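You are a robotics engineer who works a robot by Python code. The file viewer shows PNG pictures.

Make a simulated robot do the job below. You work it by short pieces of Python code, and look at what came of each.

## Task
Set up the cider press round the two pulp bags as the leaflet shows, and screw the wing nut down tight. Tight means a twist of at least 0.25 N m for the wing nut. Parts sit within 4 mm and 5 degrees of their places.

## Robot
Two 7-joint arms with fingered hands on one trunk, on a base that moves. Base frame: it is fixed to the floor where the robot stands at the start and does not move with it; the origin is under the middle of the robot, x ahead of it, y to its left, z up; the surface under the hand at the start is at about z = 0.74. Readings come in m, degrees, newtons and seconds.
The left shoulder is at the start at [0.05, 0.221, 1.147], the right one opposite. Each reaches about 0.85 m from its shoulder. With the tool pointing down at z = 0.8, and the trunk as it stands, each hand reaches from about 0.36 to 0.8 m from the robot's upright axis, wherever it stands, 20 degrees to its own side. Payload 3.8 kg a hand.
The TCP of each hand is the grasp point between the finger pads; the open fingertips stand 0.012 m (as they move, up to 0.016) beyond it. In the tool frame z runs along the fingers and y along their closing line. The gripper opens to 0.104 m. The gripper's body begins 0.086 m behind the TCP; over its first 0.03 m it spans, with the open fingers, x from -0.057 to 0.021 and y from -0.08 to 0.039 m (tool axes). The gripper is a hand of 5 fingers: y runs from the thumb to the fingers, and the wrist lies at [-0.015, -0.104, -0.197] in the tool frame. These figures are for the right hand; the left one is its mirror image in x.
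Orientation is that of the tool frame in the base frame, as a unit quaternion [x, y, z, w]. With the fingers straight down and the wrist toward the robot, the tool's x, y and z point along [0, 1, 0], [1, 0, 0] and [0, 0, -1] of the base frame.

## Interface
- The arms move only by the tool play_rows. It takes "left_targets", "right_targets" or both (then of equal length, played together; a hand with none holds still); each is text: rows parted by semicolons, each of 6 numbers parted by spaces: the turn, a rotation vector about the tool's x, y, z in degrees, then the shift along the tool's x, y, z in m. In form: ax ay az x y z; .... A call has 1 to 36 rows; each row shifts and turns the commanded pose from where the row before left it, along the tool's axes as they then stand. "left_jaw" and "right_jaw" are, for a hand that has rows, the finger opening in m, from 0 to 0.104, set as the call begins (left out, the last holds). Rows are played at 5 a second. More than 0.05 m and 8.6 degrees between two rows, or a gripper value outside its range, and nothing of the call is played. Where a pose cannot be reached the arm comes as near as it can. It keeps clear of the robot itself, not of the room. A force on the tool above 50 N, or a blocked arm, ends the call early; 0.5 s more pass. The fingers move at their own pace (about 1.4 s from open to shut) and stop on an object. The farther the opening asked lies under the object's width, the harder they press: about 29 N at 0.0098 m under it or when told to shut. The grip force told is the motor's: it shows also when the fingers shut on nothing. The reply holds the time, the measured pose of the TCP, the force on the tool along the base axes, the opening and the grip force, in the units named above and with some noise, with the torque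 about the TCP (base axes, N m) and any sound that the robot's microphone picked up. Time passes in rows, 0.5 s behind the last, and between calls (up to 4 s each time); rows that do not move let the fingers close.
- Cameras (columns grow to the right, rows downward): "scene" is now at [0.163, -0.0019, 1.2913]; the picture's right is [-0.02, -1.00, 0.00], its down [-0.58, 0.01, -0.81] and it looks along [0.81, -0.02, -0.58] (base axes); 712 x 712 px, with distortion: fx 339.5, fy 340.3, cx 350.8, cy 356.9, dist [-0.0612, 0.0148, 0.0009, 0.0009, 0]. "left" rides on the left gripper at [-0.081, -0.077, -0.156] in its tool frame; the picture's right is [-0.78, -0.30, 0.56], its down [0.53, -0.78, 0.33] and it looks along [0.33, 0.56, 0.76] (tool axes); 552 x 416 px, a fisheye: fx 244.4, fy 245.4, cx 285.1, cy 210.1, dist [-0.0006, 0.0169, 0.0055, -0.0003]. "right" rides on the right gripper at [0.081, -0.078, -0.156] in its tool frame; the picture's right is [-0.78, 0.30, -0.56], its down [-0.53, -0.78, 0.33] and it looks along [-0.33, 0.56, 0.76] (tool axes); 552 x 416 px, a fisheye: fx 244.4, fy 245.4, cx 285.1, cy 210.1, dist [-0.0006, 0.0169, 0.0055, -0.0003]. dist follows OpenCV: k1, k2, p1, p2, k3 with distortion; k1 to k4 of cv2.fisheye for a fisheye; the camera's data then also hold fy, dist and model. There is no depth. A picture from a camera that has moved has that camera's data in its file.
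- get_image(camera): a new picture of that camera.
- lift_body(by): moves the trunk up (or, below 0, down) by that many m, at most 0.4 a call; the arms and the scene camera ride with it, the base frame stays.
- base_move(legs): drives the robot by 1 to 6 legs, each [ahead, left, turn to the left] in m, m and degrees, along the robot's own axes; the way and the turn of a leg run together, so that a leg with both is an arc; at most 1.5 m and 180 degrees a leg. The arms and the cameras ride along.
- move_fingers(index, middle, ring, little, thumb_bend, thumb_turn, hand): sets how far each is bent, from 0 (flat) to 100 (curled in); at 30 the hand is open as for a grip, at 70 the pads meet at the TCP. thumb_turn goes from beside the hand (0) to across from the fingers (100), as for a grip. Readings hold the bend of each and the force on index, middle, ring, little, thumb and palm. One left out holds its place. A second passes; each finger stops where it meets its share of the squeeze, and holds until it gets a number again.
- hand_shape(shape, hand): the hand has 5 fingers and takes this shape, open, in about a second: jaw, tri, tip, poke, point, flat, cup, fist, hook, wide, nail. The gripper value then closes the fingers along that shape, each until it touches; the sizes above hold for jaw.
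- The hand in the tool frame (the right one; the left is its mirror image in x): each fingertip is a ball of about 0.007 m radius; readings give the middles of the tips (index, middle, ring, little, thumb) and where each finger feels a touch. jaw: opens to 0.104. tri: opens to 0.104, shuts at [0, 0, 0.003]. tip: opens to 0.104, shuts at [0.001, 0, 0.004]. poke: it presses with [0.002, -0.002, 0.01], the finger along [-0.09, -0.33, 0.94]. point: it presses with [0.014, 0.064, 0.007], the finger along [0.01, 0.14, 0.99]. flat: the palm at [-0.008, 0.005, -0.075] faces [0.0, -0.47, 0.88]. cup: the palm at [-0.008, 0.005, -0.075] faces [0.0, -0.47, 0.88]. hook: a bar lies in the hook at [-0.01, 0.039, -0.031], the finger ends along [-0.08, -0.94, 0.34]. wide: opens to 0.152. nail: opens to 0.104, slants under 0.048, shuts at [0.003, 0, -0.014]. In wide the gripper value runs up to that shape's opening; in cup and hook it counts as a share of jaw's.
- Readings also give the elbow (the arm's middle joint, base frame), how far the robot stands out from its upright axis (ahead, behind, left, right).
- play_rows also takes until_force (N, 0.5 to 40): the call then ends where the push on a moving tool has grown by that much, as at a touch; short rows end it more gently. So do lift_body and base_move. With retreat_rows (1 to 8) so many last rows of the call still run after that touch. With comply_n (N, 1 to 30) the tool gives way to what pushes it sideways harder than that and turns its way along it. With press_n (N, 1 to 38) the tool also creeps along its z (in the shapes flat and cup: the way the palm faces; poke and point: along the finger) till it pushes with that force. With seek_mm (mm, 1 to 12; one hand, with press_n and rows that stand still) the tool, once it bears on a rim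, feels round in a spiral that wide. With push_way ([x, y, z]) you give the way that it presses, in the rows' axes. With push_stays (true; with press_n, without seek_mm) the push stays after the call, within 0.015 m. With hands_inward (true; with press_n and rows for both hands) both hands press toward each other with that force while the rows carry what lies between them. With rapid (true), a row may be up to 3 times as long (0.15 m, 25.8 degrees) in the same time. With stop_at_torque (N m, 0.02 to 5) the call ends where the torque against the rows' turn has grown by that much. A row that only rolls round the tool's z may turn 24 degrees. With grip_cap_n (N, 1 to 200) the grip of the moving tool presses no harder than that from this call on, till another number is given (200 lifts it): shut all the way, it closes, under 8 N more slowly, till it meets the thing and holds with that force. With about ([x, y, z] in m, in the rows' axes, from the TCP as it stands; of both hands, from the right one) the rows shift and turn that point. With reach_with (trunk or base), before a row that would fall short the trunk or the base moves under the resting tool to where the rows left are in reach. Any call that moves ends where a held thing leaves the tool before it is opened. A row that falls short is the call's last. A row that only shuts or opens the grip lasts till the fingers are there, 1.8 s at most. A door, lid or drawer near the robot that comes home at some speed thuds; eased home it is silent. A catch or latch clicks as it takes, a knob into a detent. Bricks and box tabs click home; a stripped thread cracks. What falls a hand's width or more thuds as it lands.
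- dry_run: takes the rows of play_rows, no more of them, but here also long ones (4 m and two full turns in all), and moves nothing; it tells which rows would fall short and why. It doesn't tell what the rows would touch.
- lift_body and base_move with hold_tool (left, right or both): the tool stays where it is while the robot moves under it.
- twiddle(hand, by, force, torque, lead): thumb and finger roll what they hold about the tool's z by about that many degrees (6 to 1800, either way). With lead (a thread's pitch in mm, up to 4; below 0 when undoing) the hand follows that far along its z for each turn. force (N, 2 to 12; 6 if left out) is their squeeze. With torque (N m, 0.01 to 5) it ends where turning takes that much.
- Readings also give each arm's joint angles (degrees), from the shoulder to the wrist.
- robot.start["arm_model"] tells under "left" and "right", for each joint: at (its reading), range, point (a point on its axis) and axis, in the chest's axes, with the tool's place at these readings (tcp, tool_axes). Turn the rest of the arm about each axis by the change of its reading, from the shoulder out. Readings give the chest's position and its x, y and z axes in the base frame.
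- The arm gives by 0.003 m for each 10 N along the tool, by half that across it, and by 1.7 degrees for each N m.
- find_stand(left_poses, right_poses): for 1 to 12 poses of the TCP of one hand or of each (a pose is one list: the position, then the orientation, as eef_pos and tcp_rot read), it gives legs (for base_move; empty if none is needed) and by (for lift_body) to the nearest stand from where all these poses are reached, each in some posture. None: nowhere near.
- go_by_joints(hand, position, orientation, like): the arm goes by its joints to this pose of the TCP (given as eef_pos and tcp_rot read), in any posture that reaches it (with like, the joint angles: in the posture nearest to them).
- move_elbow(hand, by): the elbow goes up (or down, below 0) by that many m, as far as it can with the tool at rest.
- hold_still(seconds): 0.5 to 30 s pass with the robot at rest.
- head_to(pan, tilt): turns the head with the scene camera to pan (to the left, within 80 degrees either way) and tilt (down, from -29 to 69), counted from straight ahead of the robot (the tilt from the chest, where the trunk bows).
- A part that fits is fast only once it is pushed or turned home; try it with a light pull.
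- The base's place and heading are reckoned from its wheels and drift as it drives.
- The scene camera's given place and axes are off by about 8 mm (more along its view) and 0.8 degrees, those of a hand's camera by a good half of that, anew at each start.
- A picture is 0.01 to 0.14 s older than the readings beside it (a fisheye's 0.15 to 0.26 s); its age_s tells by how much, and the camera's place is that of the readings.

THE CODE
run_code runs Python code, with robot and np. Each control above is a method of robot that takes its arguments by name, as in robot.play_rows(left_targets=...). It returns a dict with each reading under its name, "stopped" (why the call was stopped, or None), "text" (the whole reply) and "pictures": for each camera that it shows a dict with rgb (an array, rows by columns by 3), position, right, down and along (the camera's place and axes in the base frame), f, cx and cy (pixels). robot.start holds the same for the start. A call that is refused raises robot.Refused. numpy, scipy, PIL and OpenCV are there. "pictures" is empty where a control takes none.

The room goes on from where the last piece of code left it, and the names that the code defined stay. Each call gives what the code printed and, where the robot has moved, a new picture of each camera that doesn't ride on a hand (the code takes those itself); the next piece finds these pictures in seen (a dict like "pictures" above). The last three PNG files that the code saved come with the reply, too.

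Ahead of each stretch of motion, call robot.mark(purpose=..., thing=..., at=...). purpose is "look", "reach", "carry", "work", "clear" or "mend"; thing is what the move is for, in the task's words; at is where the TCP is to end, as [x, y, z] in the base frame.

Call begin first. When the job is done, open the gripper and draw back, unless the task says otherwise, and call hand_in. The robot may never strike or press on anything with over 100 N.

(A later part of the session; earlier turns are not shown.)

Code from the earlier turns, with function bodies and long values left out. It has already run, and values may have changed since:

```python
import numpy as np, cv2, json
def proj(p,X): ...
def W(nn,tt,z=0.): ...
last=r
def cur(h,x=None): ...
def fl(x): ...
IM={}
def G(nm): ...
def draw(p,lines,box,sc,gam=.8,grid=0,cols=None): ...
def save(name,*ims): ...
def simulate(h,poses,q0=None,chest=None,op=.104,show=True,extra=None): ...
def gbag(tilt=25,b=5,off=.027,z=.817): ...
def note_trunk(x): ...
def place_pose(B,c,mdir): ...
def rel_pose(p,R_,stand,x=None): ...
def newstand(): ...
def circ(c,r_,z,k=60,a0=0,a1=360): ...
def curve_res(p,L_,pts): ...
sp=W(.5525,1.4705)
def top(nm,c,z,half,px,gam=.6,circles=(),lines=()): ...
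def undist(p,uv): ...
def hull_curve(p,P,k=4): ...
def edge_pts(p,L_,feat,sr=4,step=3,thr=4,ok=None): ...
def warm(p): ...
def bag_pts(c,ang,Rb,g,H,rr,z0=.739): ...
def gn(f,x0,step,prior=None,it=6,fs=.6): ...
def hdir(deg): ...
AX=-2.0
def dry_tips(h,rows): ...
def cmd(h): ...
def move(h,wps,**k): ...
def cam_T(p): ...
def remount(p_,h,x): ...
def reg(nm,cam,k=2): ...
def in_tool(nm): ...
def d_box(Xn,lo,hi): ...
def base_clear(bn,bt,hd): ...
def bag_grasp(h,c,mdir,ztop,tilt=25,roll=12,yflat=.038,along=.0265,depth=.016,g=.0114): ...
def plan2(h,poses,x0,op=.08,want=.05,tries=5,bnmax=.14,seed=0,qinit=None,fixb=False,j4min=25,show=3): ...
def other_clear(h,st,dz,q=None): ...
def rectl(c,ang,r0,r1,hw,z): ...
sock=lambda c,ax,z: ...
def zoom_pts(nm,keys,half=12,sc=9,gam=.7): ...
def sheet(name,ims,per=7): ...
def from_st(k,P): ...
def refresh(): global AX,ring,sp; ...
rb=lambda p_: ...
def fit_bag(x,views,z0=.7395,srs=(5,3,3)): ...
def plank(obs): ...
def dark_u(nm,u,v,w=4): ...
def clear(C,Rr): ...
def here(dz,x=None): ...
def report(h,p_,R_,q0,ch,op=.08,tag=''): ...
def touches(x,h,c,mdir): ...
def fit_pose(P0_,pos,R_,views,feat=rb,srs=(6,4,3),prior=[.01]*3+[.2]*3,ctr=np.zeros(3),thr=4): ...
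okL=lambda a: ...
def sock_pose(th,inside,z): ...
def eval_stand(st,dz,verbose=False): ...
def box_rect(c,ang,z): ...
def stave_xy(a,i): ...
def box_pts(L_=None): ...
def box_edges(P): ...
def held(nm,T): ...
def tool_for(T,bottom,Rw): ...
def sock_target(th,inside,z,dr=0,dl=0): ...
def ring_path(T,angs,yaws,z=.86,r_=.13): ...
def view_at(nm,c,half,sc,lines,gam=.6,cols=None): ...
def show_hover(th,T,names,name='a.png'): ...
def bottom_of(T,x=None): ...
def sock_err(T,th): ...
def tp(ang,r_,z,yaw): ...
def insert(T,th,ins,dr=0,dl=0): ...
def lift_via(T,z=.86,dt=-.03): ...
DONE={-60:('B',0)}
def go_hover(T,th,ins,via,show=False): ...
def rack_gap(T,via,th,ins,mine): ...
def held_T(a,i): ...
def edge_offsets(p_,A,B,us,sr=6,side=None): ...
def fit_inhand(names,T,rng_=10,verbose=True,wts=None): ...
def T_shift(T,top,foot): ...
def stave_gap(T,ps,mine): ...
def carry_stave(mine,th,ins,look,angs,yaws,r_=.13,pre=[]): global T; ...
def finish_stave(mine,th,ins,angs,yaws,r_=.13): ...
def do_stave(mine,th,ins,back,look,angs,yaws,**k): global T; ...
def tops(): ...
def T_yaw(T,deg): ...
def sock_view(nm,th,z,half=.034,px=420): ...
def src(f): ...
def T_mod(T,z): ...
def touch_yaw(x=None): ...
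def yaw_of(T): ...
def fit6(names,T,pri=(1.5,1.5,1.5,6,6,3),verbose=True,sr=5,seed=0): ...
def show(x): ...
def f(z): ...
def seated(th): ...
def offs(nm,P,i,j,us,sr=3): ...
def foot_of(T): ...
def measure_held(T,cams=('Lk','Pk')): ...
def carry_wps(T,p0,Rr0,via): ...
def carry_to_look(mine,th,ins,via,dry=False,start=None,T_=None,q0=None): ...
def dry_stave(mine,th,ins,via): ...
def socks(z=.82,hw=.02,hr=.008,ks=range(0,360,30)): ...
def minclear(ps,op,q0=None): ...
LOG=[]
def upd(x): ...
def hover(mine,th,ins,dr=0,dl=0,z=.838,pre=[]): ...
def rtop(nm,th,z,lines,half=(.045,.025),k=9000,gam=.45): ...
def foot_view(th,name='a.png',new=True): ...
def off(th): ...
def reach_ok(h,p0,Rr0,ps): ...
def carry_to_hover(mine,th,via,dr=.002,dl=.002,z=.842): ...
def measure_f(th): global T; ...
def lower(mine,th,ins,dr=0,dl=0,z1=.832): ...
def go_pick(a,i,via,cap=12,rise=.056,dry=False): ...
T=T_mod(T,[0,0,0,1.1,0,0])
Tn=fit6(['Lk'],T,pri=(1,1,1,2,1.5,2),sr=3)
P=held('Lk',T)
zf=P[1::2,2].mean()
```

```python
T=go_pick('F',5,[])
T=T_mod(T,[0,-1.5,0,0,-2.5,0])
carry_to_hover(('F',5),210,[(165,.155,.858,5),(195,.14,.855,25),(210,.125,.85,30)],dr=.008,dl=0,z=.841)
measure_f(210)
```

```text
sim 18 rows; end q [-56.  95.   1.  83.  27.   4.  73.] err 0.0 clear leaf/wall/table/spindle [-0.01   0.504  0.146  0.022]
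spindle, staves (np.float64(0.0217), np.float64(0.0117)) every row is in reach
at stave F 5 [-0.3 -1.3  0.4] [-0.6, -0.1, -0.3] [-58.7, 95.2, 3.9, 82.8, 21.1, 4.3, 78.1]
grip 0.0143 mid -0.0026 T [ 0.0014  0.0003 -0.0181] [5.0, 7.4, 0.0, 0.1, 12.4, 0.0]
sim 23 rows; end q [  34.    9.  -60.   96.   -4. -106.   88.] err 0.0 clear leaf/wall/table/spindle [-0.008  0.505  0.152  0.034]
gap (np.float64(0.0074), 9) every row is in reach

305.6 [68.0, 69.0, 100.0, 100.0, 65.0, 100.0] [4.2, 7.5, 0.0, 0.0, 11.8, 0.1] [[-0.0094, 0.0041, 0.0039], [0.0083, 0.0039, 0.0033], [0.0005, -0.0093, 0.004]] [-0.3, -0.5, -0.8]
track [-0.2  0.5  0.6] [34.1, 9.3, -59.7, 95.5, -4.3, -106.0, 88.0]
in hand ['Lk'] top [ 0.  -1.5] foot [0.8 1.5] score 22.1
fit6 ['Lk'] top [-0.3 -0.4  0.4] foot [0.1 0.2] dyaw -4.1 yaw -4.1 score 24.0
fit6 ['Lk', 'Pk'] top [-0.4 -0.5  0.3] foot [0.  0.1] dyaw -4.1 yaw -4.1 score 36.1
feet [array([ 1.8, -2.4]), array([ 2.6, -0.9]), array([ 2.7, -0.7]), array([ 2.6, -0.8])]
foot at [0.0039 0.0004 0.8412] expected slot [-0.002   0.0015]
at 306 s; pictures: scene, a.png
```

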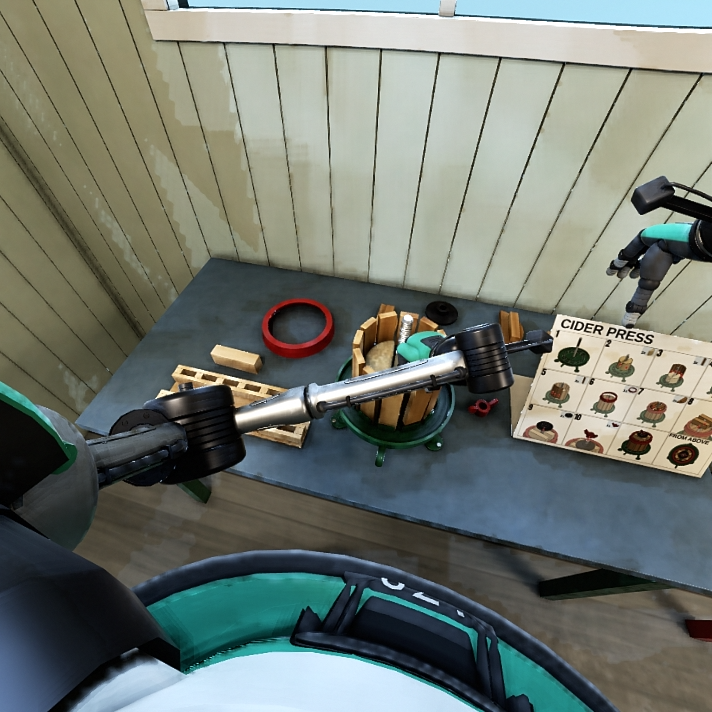

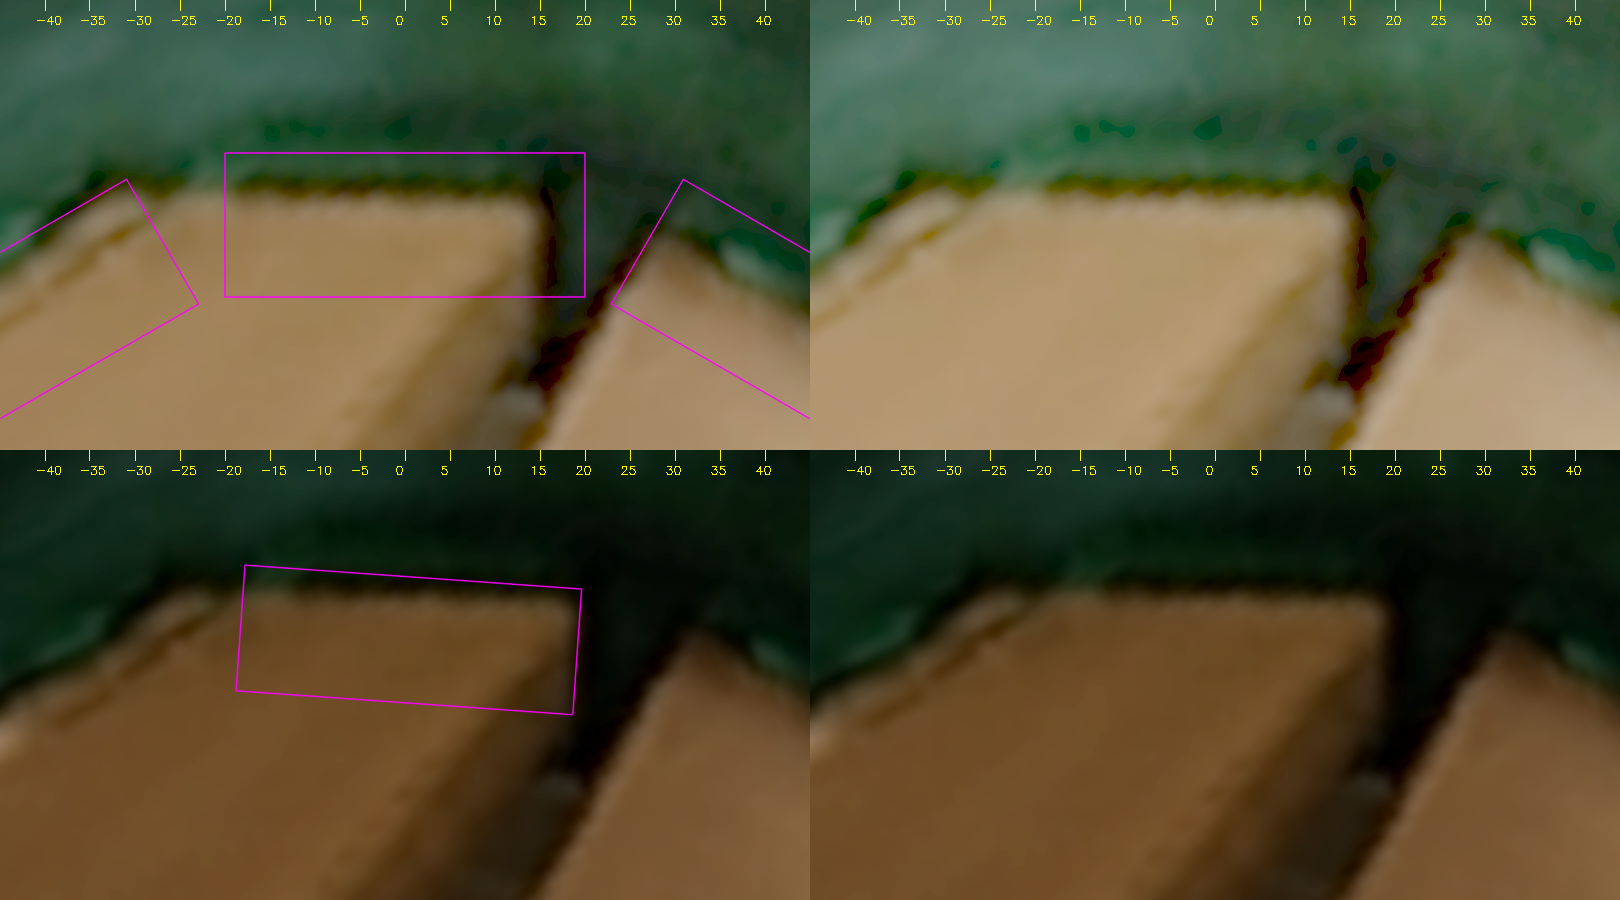

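```python
T=T_mod(T,[0,0,0,-.1,2.2,4.1]);print(sock_err(T,210))
hover(('F',5),210,'f',-.003,.0003,z=.835)
reg('Lk','left',6);Tn=fit6(['Lk'],T,pri=(1,1,1,2,1.5,2),sr=3);print(sock_err(Tn,210));foot_view(210,new=False)
reg('Rk','right',3);reg('Pk','scene',3)
P=held('Lk',T);zf=P[1::2,2].mean()
sheet('b.png',[rtop(nm,210,z_,l,gam=g) for nm in ('Pk','Rk') for z_,l,g in ((.82,socks(),.4),(zf,[P[[1,3,7,5,1]]],.6))],2)
```

```text
[0.0017 0.0005 0.8412]
sim 3 rows; end q [  34.   10.  -58.   94.   -2. -104.   87.] err 0.0 clear leaf/wall/table/spindle [0.205 0.495 0.235 0.022]
gap (np.float64(0.003), 9) hover [-0.0028  0.0022  0.8342] [-0.1, 0.3, -0.6] [34.0, 9.9, -57.8, 94.1, -2.2, -103.8, 86.8]
fit6 ['Lk'] top [-0.  -0.4  0.2] foot [ 2.  -0.9] dyaw -0.7 yaw -0.7 score 24.3
[-0.0019  0.0002  0.834 ]
at 306 s; pictures: scene, a.png, b.png
```

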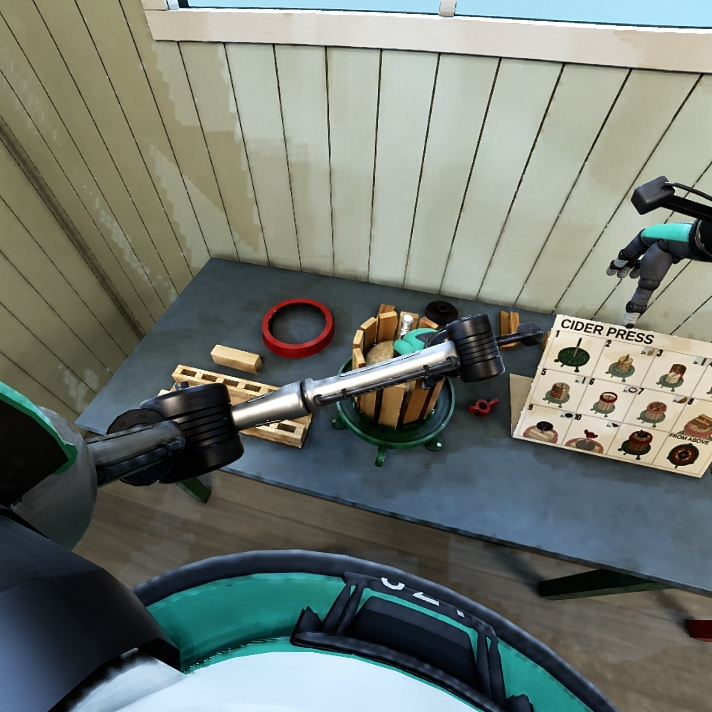

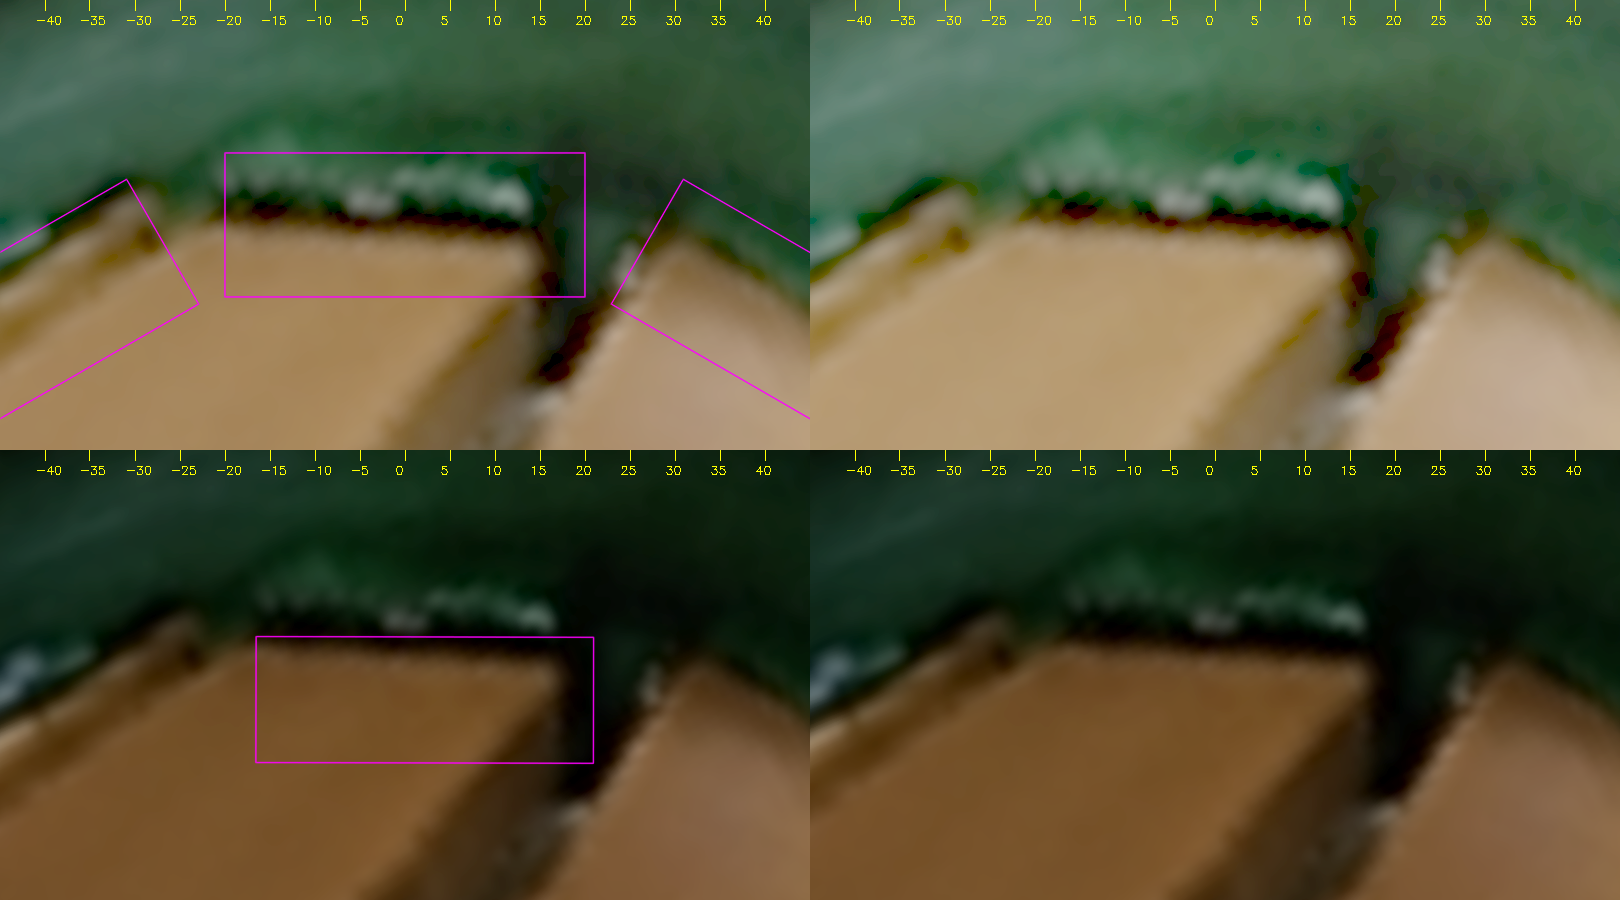

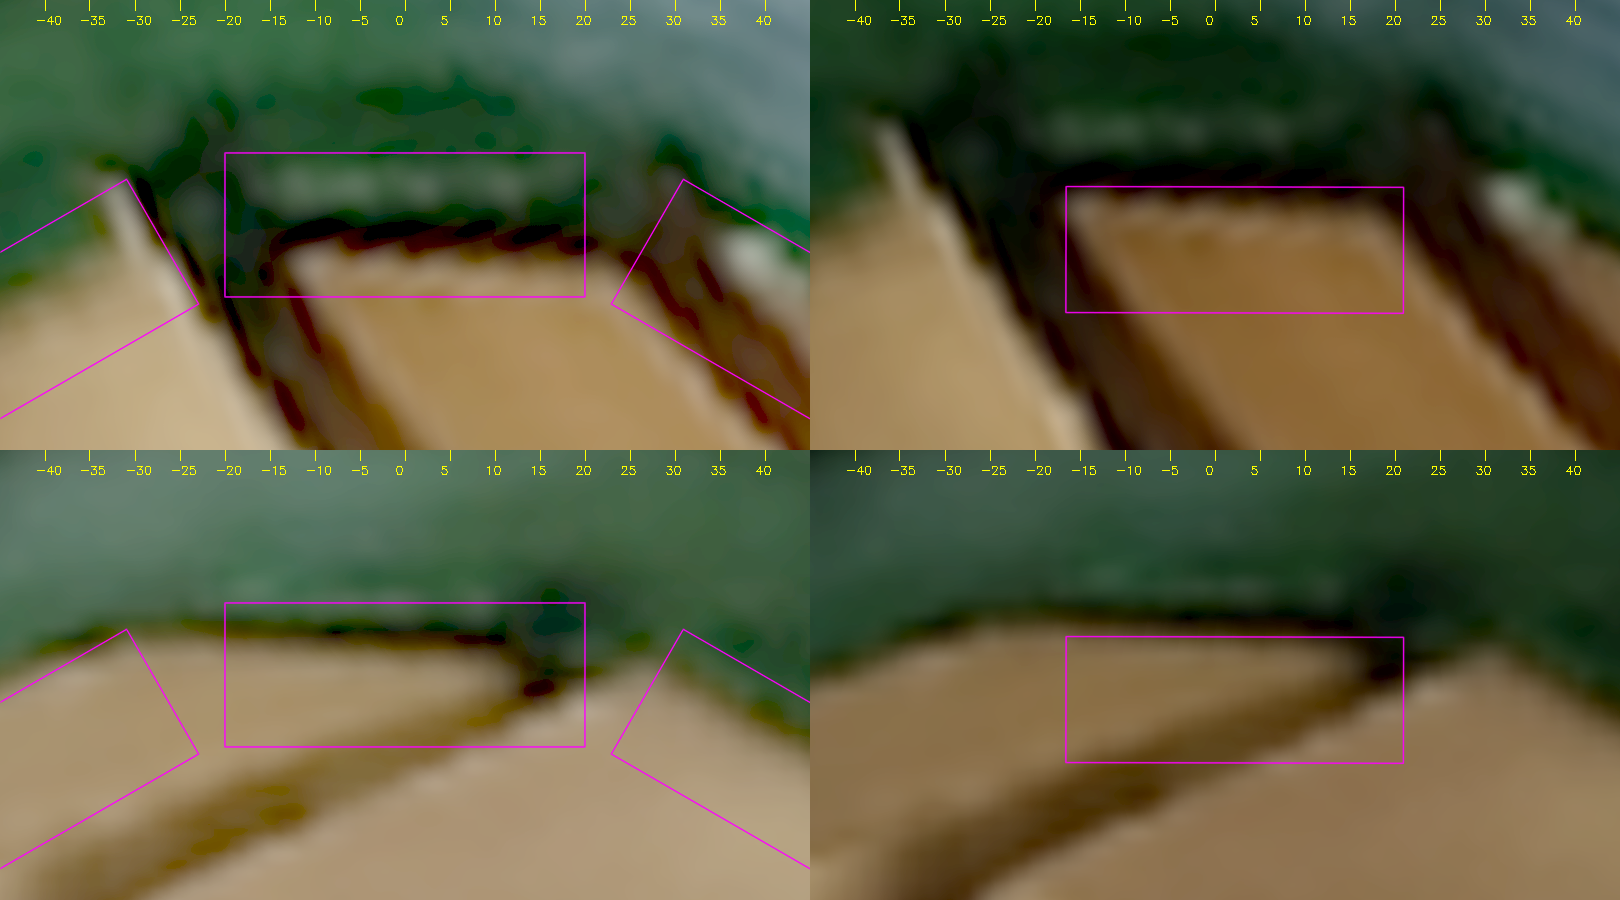

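```python
print(lower(('F',5),210,'f',-.003,.0001));show(last)
reg('Pk','scene',3);reg('Rk','right',3);reg('Lk','left',2)
save('a.png',G('Rk')['rgb'],G('Lk')['rgb'])
```

```text
inserted 210 [-0.0031  0.0015  0.832 ] [0.4, 0.0, -0.2] [4.4, 8.2, 0.1, 0.1, 12.8, 0.0] stopped in row 3 (le
False
307.4 [68.0, 70.0, 100.0, 100.0, 65.0, 100.0] [4.4, 8.2, 0.1, 0.1, 12.8, 0.0] [[-0.0086, 0.0041, 0.0037], [0.0077, 0.0028, 0.0025], [0.0003, -0.0102, 0.0031]] [0.4, 0.0, -0.2]
at 307 s; pictures: scene, a.png
```

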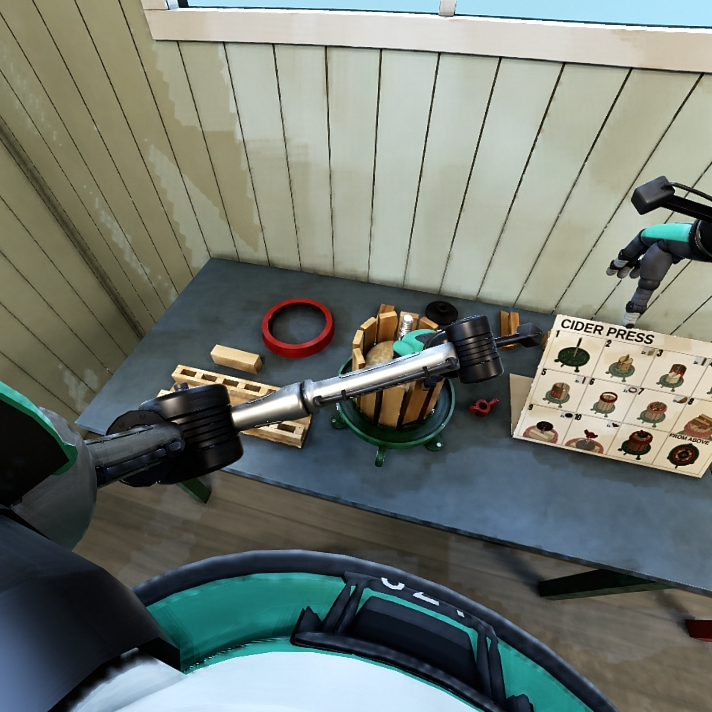

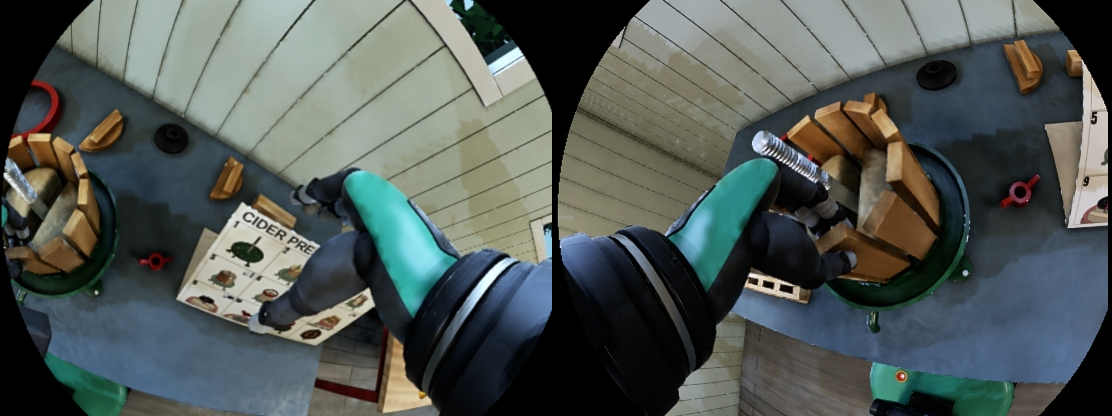

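```python
foot_view(210);print(sock_err(T,210),[ (l.get('time_s'),l.get('stopped')) for l in LOG[-1:]],cmd('left')[0]-cur('left')[0])
```

```text
[-0.0031  0.0015  0.832 ] [(307.4, "stopped in row 3 (left hand): the force on the tool changed by as much as was asked; the commanded pose now lies on the row's line, as far along as the tool got")] [0.     0.0009 0.0001]
at 307 s; pictures: scene, a.png
```

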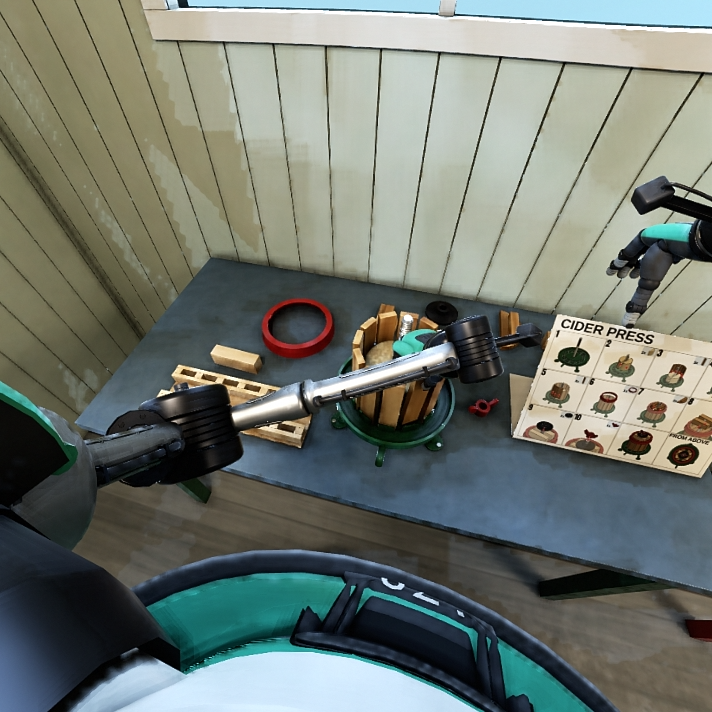

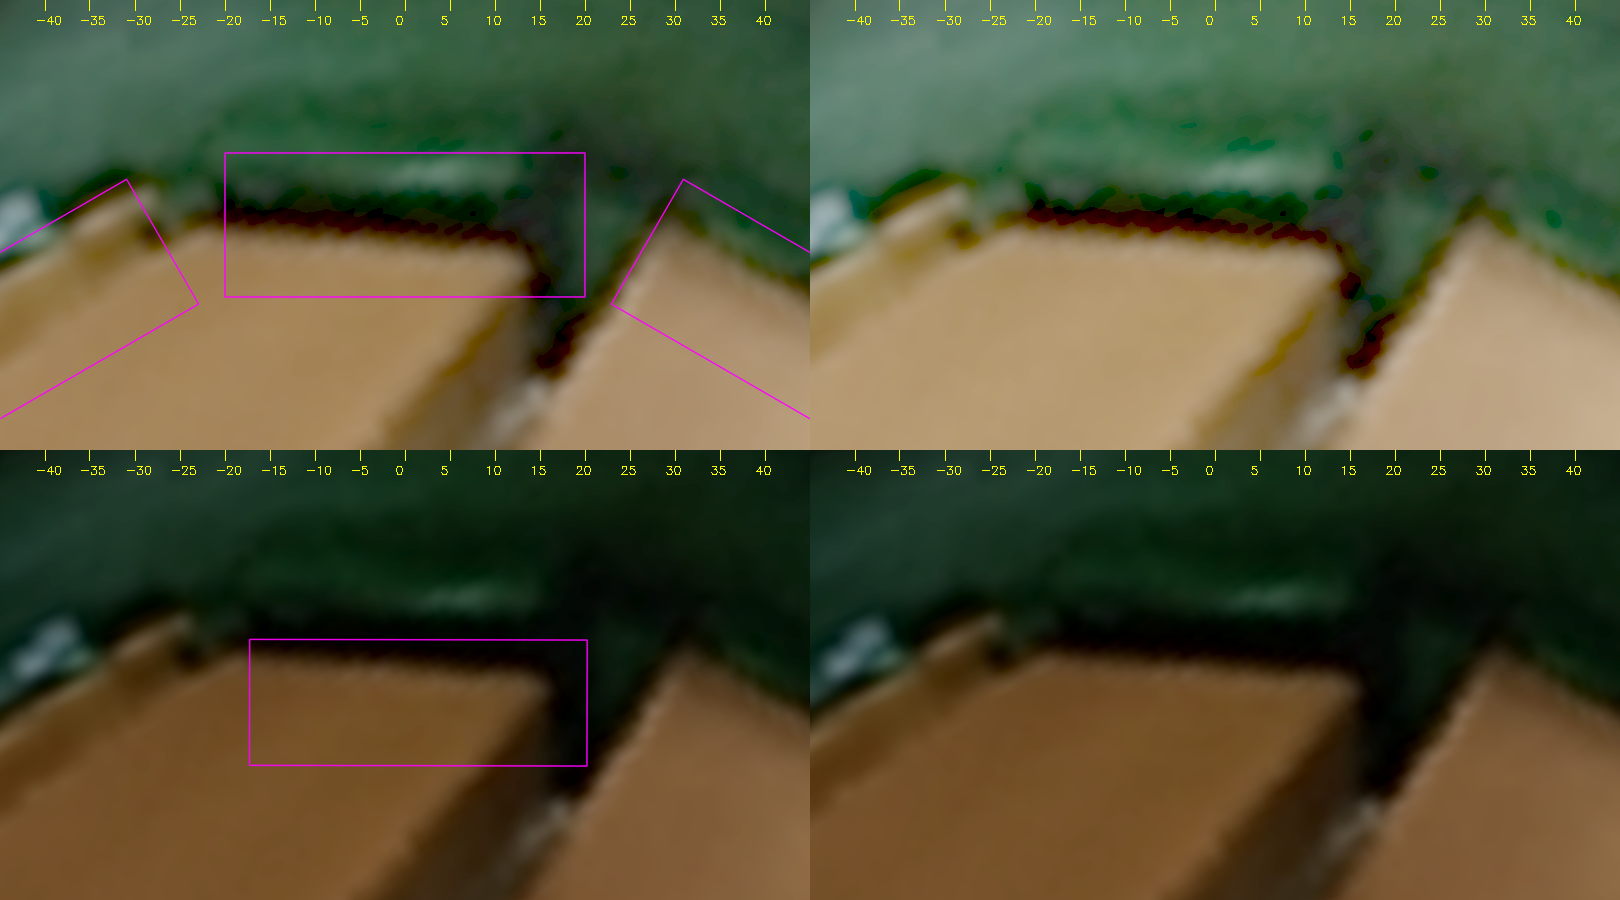

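```python
T=T_mod(T,[0,0,0,3.4,2.5,-3.5]);print(sock_err(T,210))
robot.mark(purpose='mend',thing='stave',at=fl(tool_for(T,*sock_target(210,'f',.809))[0]))
pc,Rc_=cmd('left');b=pc+Rc_@foot_of(T)-sp;print('commanded foot',b@hdir(AX+210)-.0885,b@hdir(AX+300),b[2])
x=move('left',[tool_for(T,*sock_target(210,'f',z_,-.003,-.0019)) for z_ in (.8345,.802)],v=[.012,.025],w=12,acc=0,until_force=3.5,quiet=True)
print(sock_err(T,210),x['stopped']);show(x);foot_view(210)
```

```text
[-0.0056 -0.0019  0.8321]
commanded foot -0.005618656052568519 -0.003187304774539535 0.8322126631390188
[-0.0034 -0.0003  0.8067] stopped in row 9 (left hand): the force on the tool changed by as much as was asked; the commanded pose now lies on the row's line, as far along as the tool got
309.8 [68.0, 70.0, 100.0, 100.0, 65.0, 100.0] [4.4, 7.8, 0.0, 0.0, 12.6, 0.0] [[-0.0093, 0.0055, 0.0037], [0.0088, 0.0036, 0.005], [0.0008, -0.01, 0.0028]] [0.0, 0.5, 1.2]
at 310 s; pictures: scene, a.png
```

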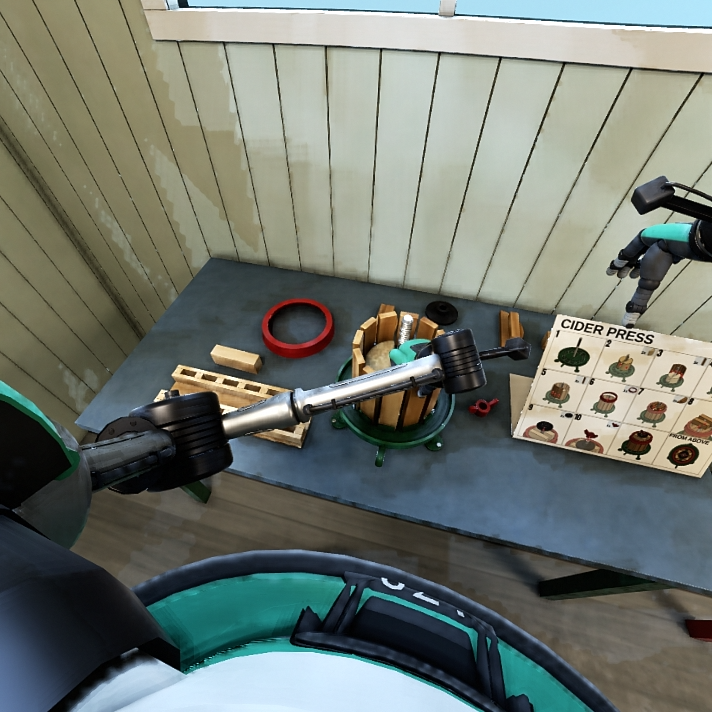

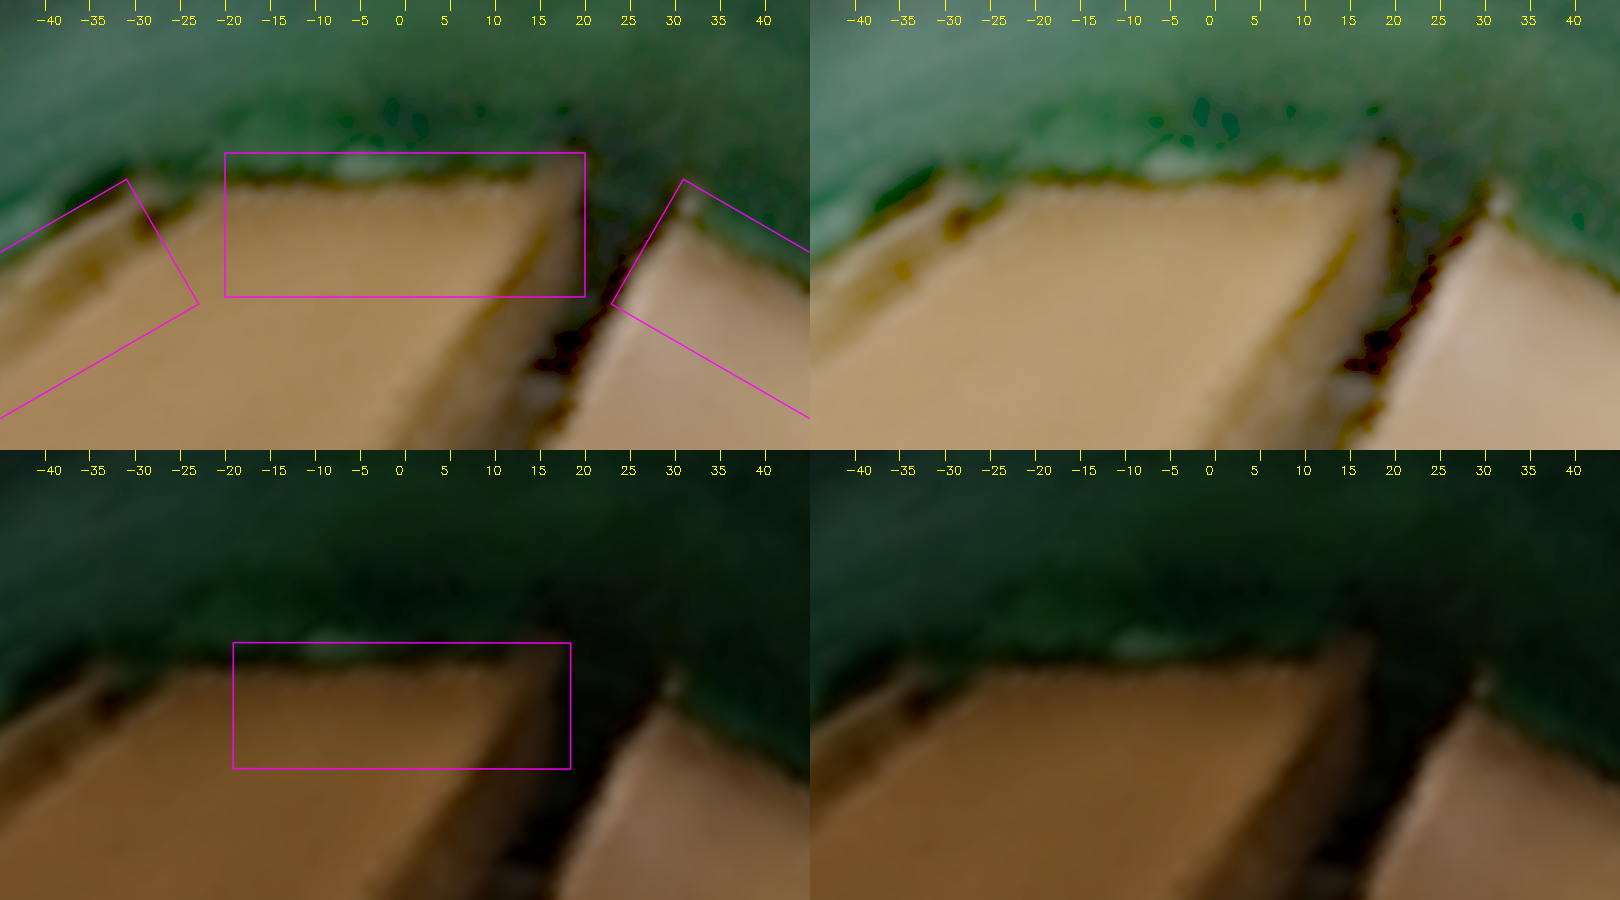

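```python
DONE[210]=('F',5)
print([(k,v[1],v[2]) for k,v in IM.items()])
reg('Pk','scene',4);reg('Rk','right',4)
p_=G('Pk')
save('a.png',draw(p_,[],(505,310,712,485),6,gam=.9))
save('b.png',draw(p_,[],(250,285,350,370),9,gam=.6,grid=10))
```

```text
[('P0', 'scene', 0), ('P1', 'scene', 0), ('L0', 'left', 0), ('R0', 'right', 0), ('P2', 'scene', 1), ('L2', 'left', 1), ('R2', 'right', 1), ('P3', 'scene', 2), ('L3', 'left', 2), ('R3', 'right', 2), ('P4', 'scene', 2), ('L4', 'left', 2), ('L5', 'left', 2), ('P5', 'scene', 2), ('L6', 'left', 2), ('L7', 'left', 2), ('L8', 'left', 2), ('P6', 'scene', 2), ('P7', 'scene', 3), ('L9', 'left', 3), ('R9', 'right', 3), ('L10', 'left', 3), ('P8', 'scene', 3), ('L11', 'left', 3), ('L12', 'left', 3), ('L13', 'left', 3), ('P9', 'scene', 3), ('P10', 'scene', 4), ('L14', 'left', 4), ('R14', 'right', 4), ('L15', 'left', 4), ('P11', 'scene', 4), ('L16', 'left', 4), ('L17', 'left', 4), ('L18', 'left', 4), ('L19', 'left', 4), ('P12', 'scene', 4), ('L20', 'left', 4), ('P13', 'scene', 4), ('L21', 'left', 4), ('L22', 'left', 4), ('P14', 'scene', 4), ('L23', 'left', 4), ('R23', 'right', 4), ('P15', 'scene', 4), ('L24', 'left', 4), ('R24', 'right', 4), ('L25', 'left', 4), ('R25', 'right', 4), ('P16', 'scene', 4), ('P17', 'scene', 5), ('L26', 'left', 5), ('R26', 'right', 5), ('La', 'left', 5), ('Lb', 'left', 5), ('Lc', 'left', 5), ('P18', 'scene', 5), ('Ld', 'left', 5), ('P19', 'scene', 5), ('Rd', 'right', 5), ('Pe', 'scene', 5), ('Le', 'left', 5), ('Re', 'right', 5), ('Pd', 'scene', 5), ('Lk', 'left', 5), ('Pk', 'scene', 5), ('Rk', 'right', 5)]
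at 310 s; pictures: a.png, b.png
```

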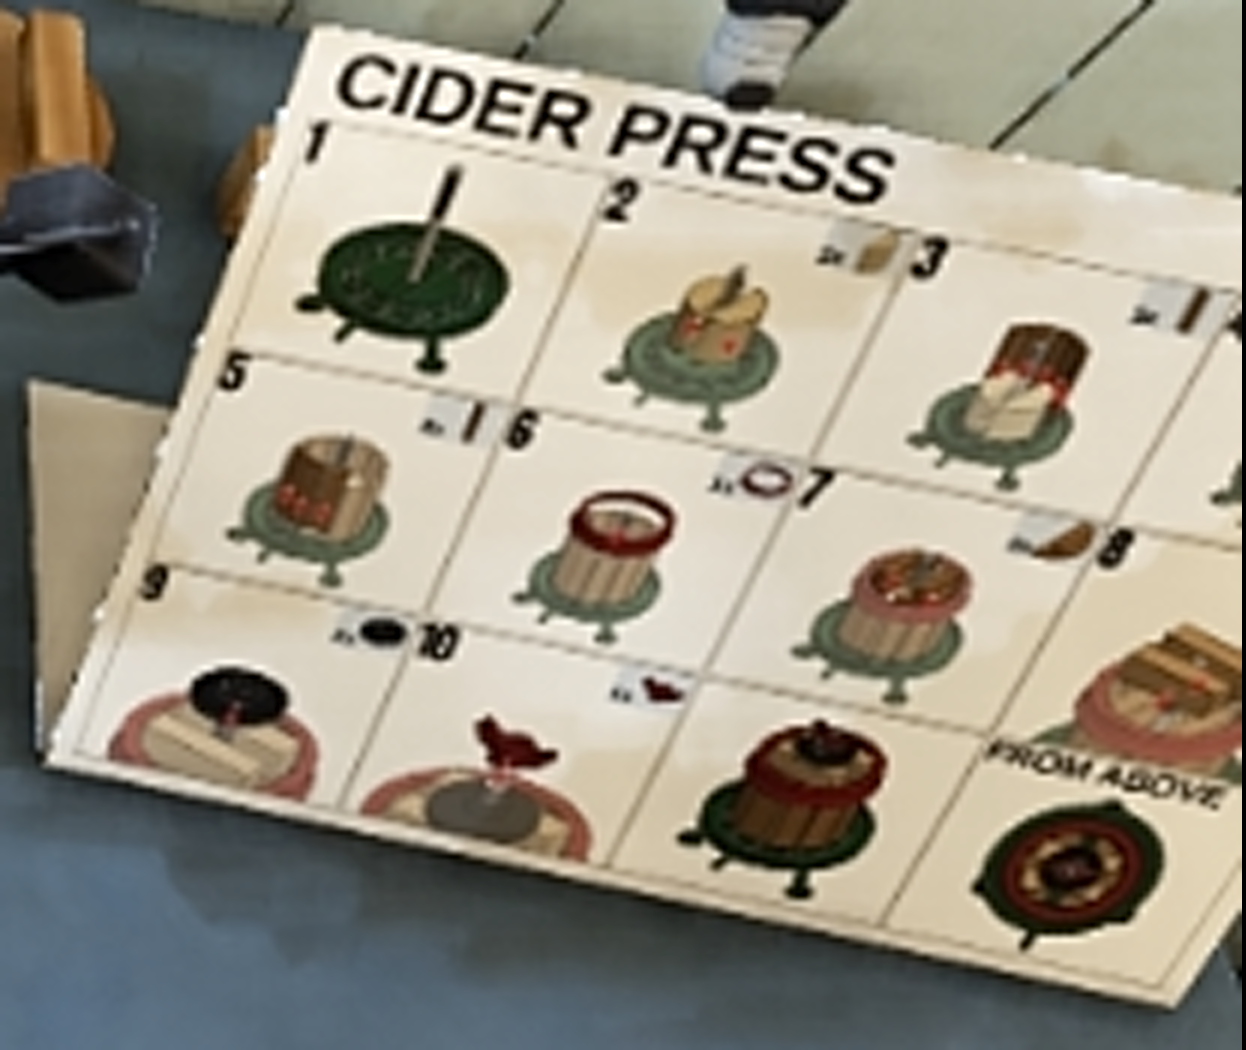

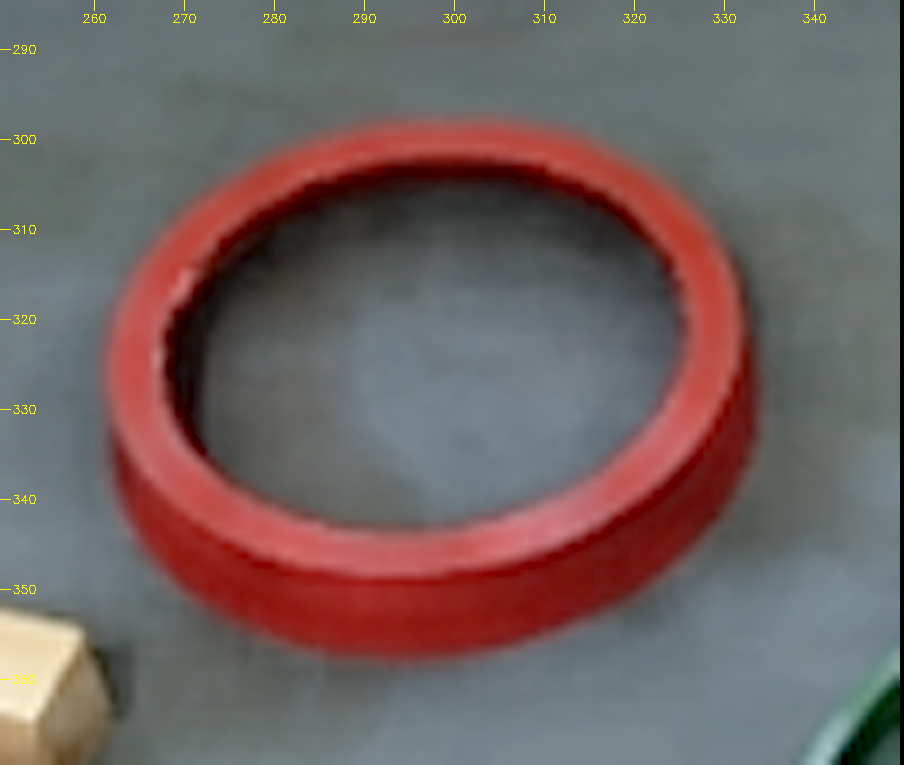

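```python
hc=W(.77,1.73,.775);ims=[];names=[]
for nm in IM:
    p_=G(nm);d=hc-p_['position']
    if d@p_['along']/np.linalg.norm(d)<.45: continue
    u,v=proj(p_,hc)[0];H_,W_=p_['rgb'].shape[:2]
    if not(30<u<W_-30 and 30<v<H_-30): continue
    half=int(.15/np.linalg.norm(d)*p_['f'])
    if IM[nm][2]<4 and half<50: continue
    im=cv2.resize(view_at(nm,hc,half,3,[],gam=.7),(300,300));cv2.putText(im,nm+' %d'%half,(100,290),0,.7,(0,255,255),2);ims.append(im);names.append(nm)
print(names);sheet('a.png',ims,6)
```

```text
['L9', 'L10', 'L11', 'L12', 'L13', 'P10', 'L14', 'L15', 'P11', 'P12', 'L20', 'P13', 'P14', 'P15', 'P16', 'P17', 'L26', 'R26', 'La', 'Lb', 'Lc', 'P18', 'Ld', 'P19', 'Rd', 'Pe', 'Le', 'Re', 'Pd', 'Lk', 'Pk', 'Rk']
at 310 s; pictures: a.png
```

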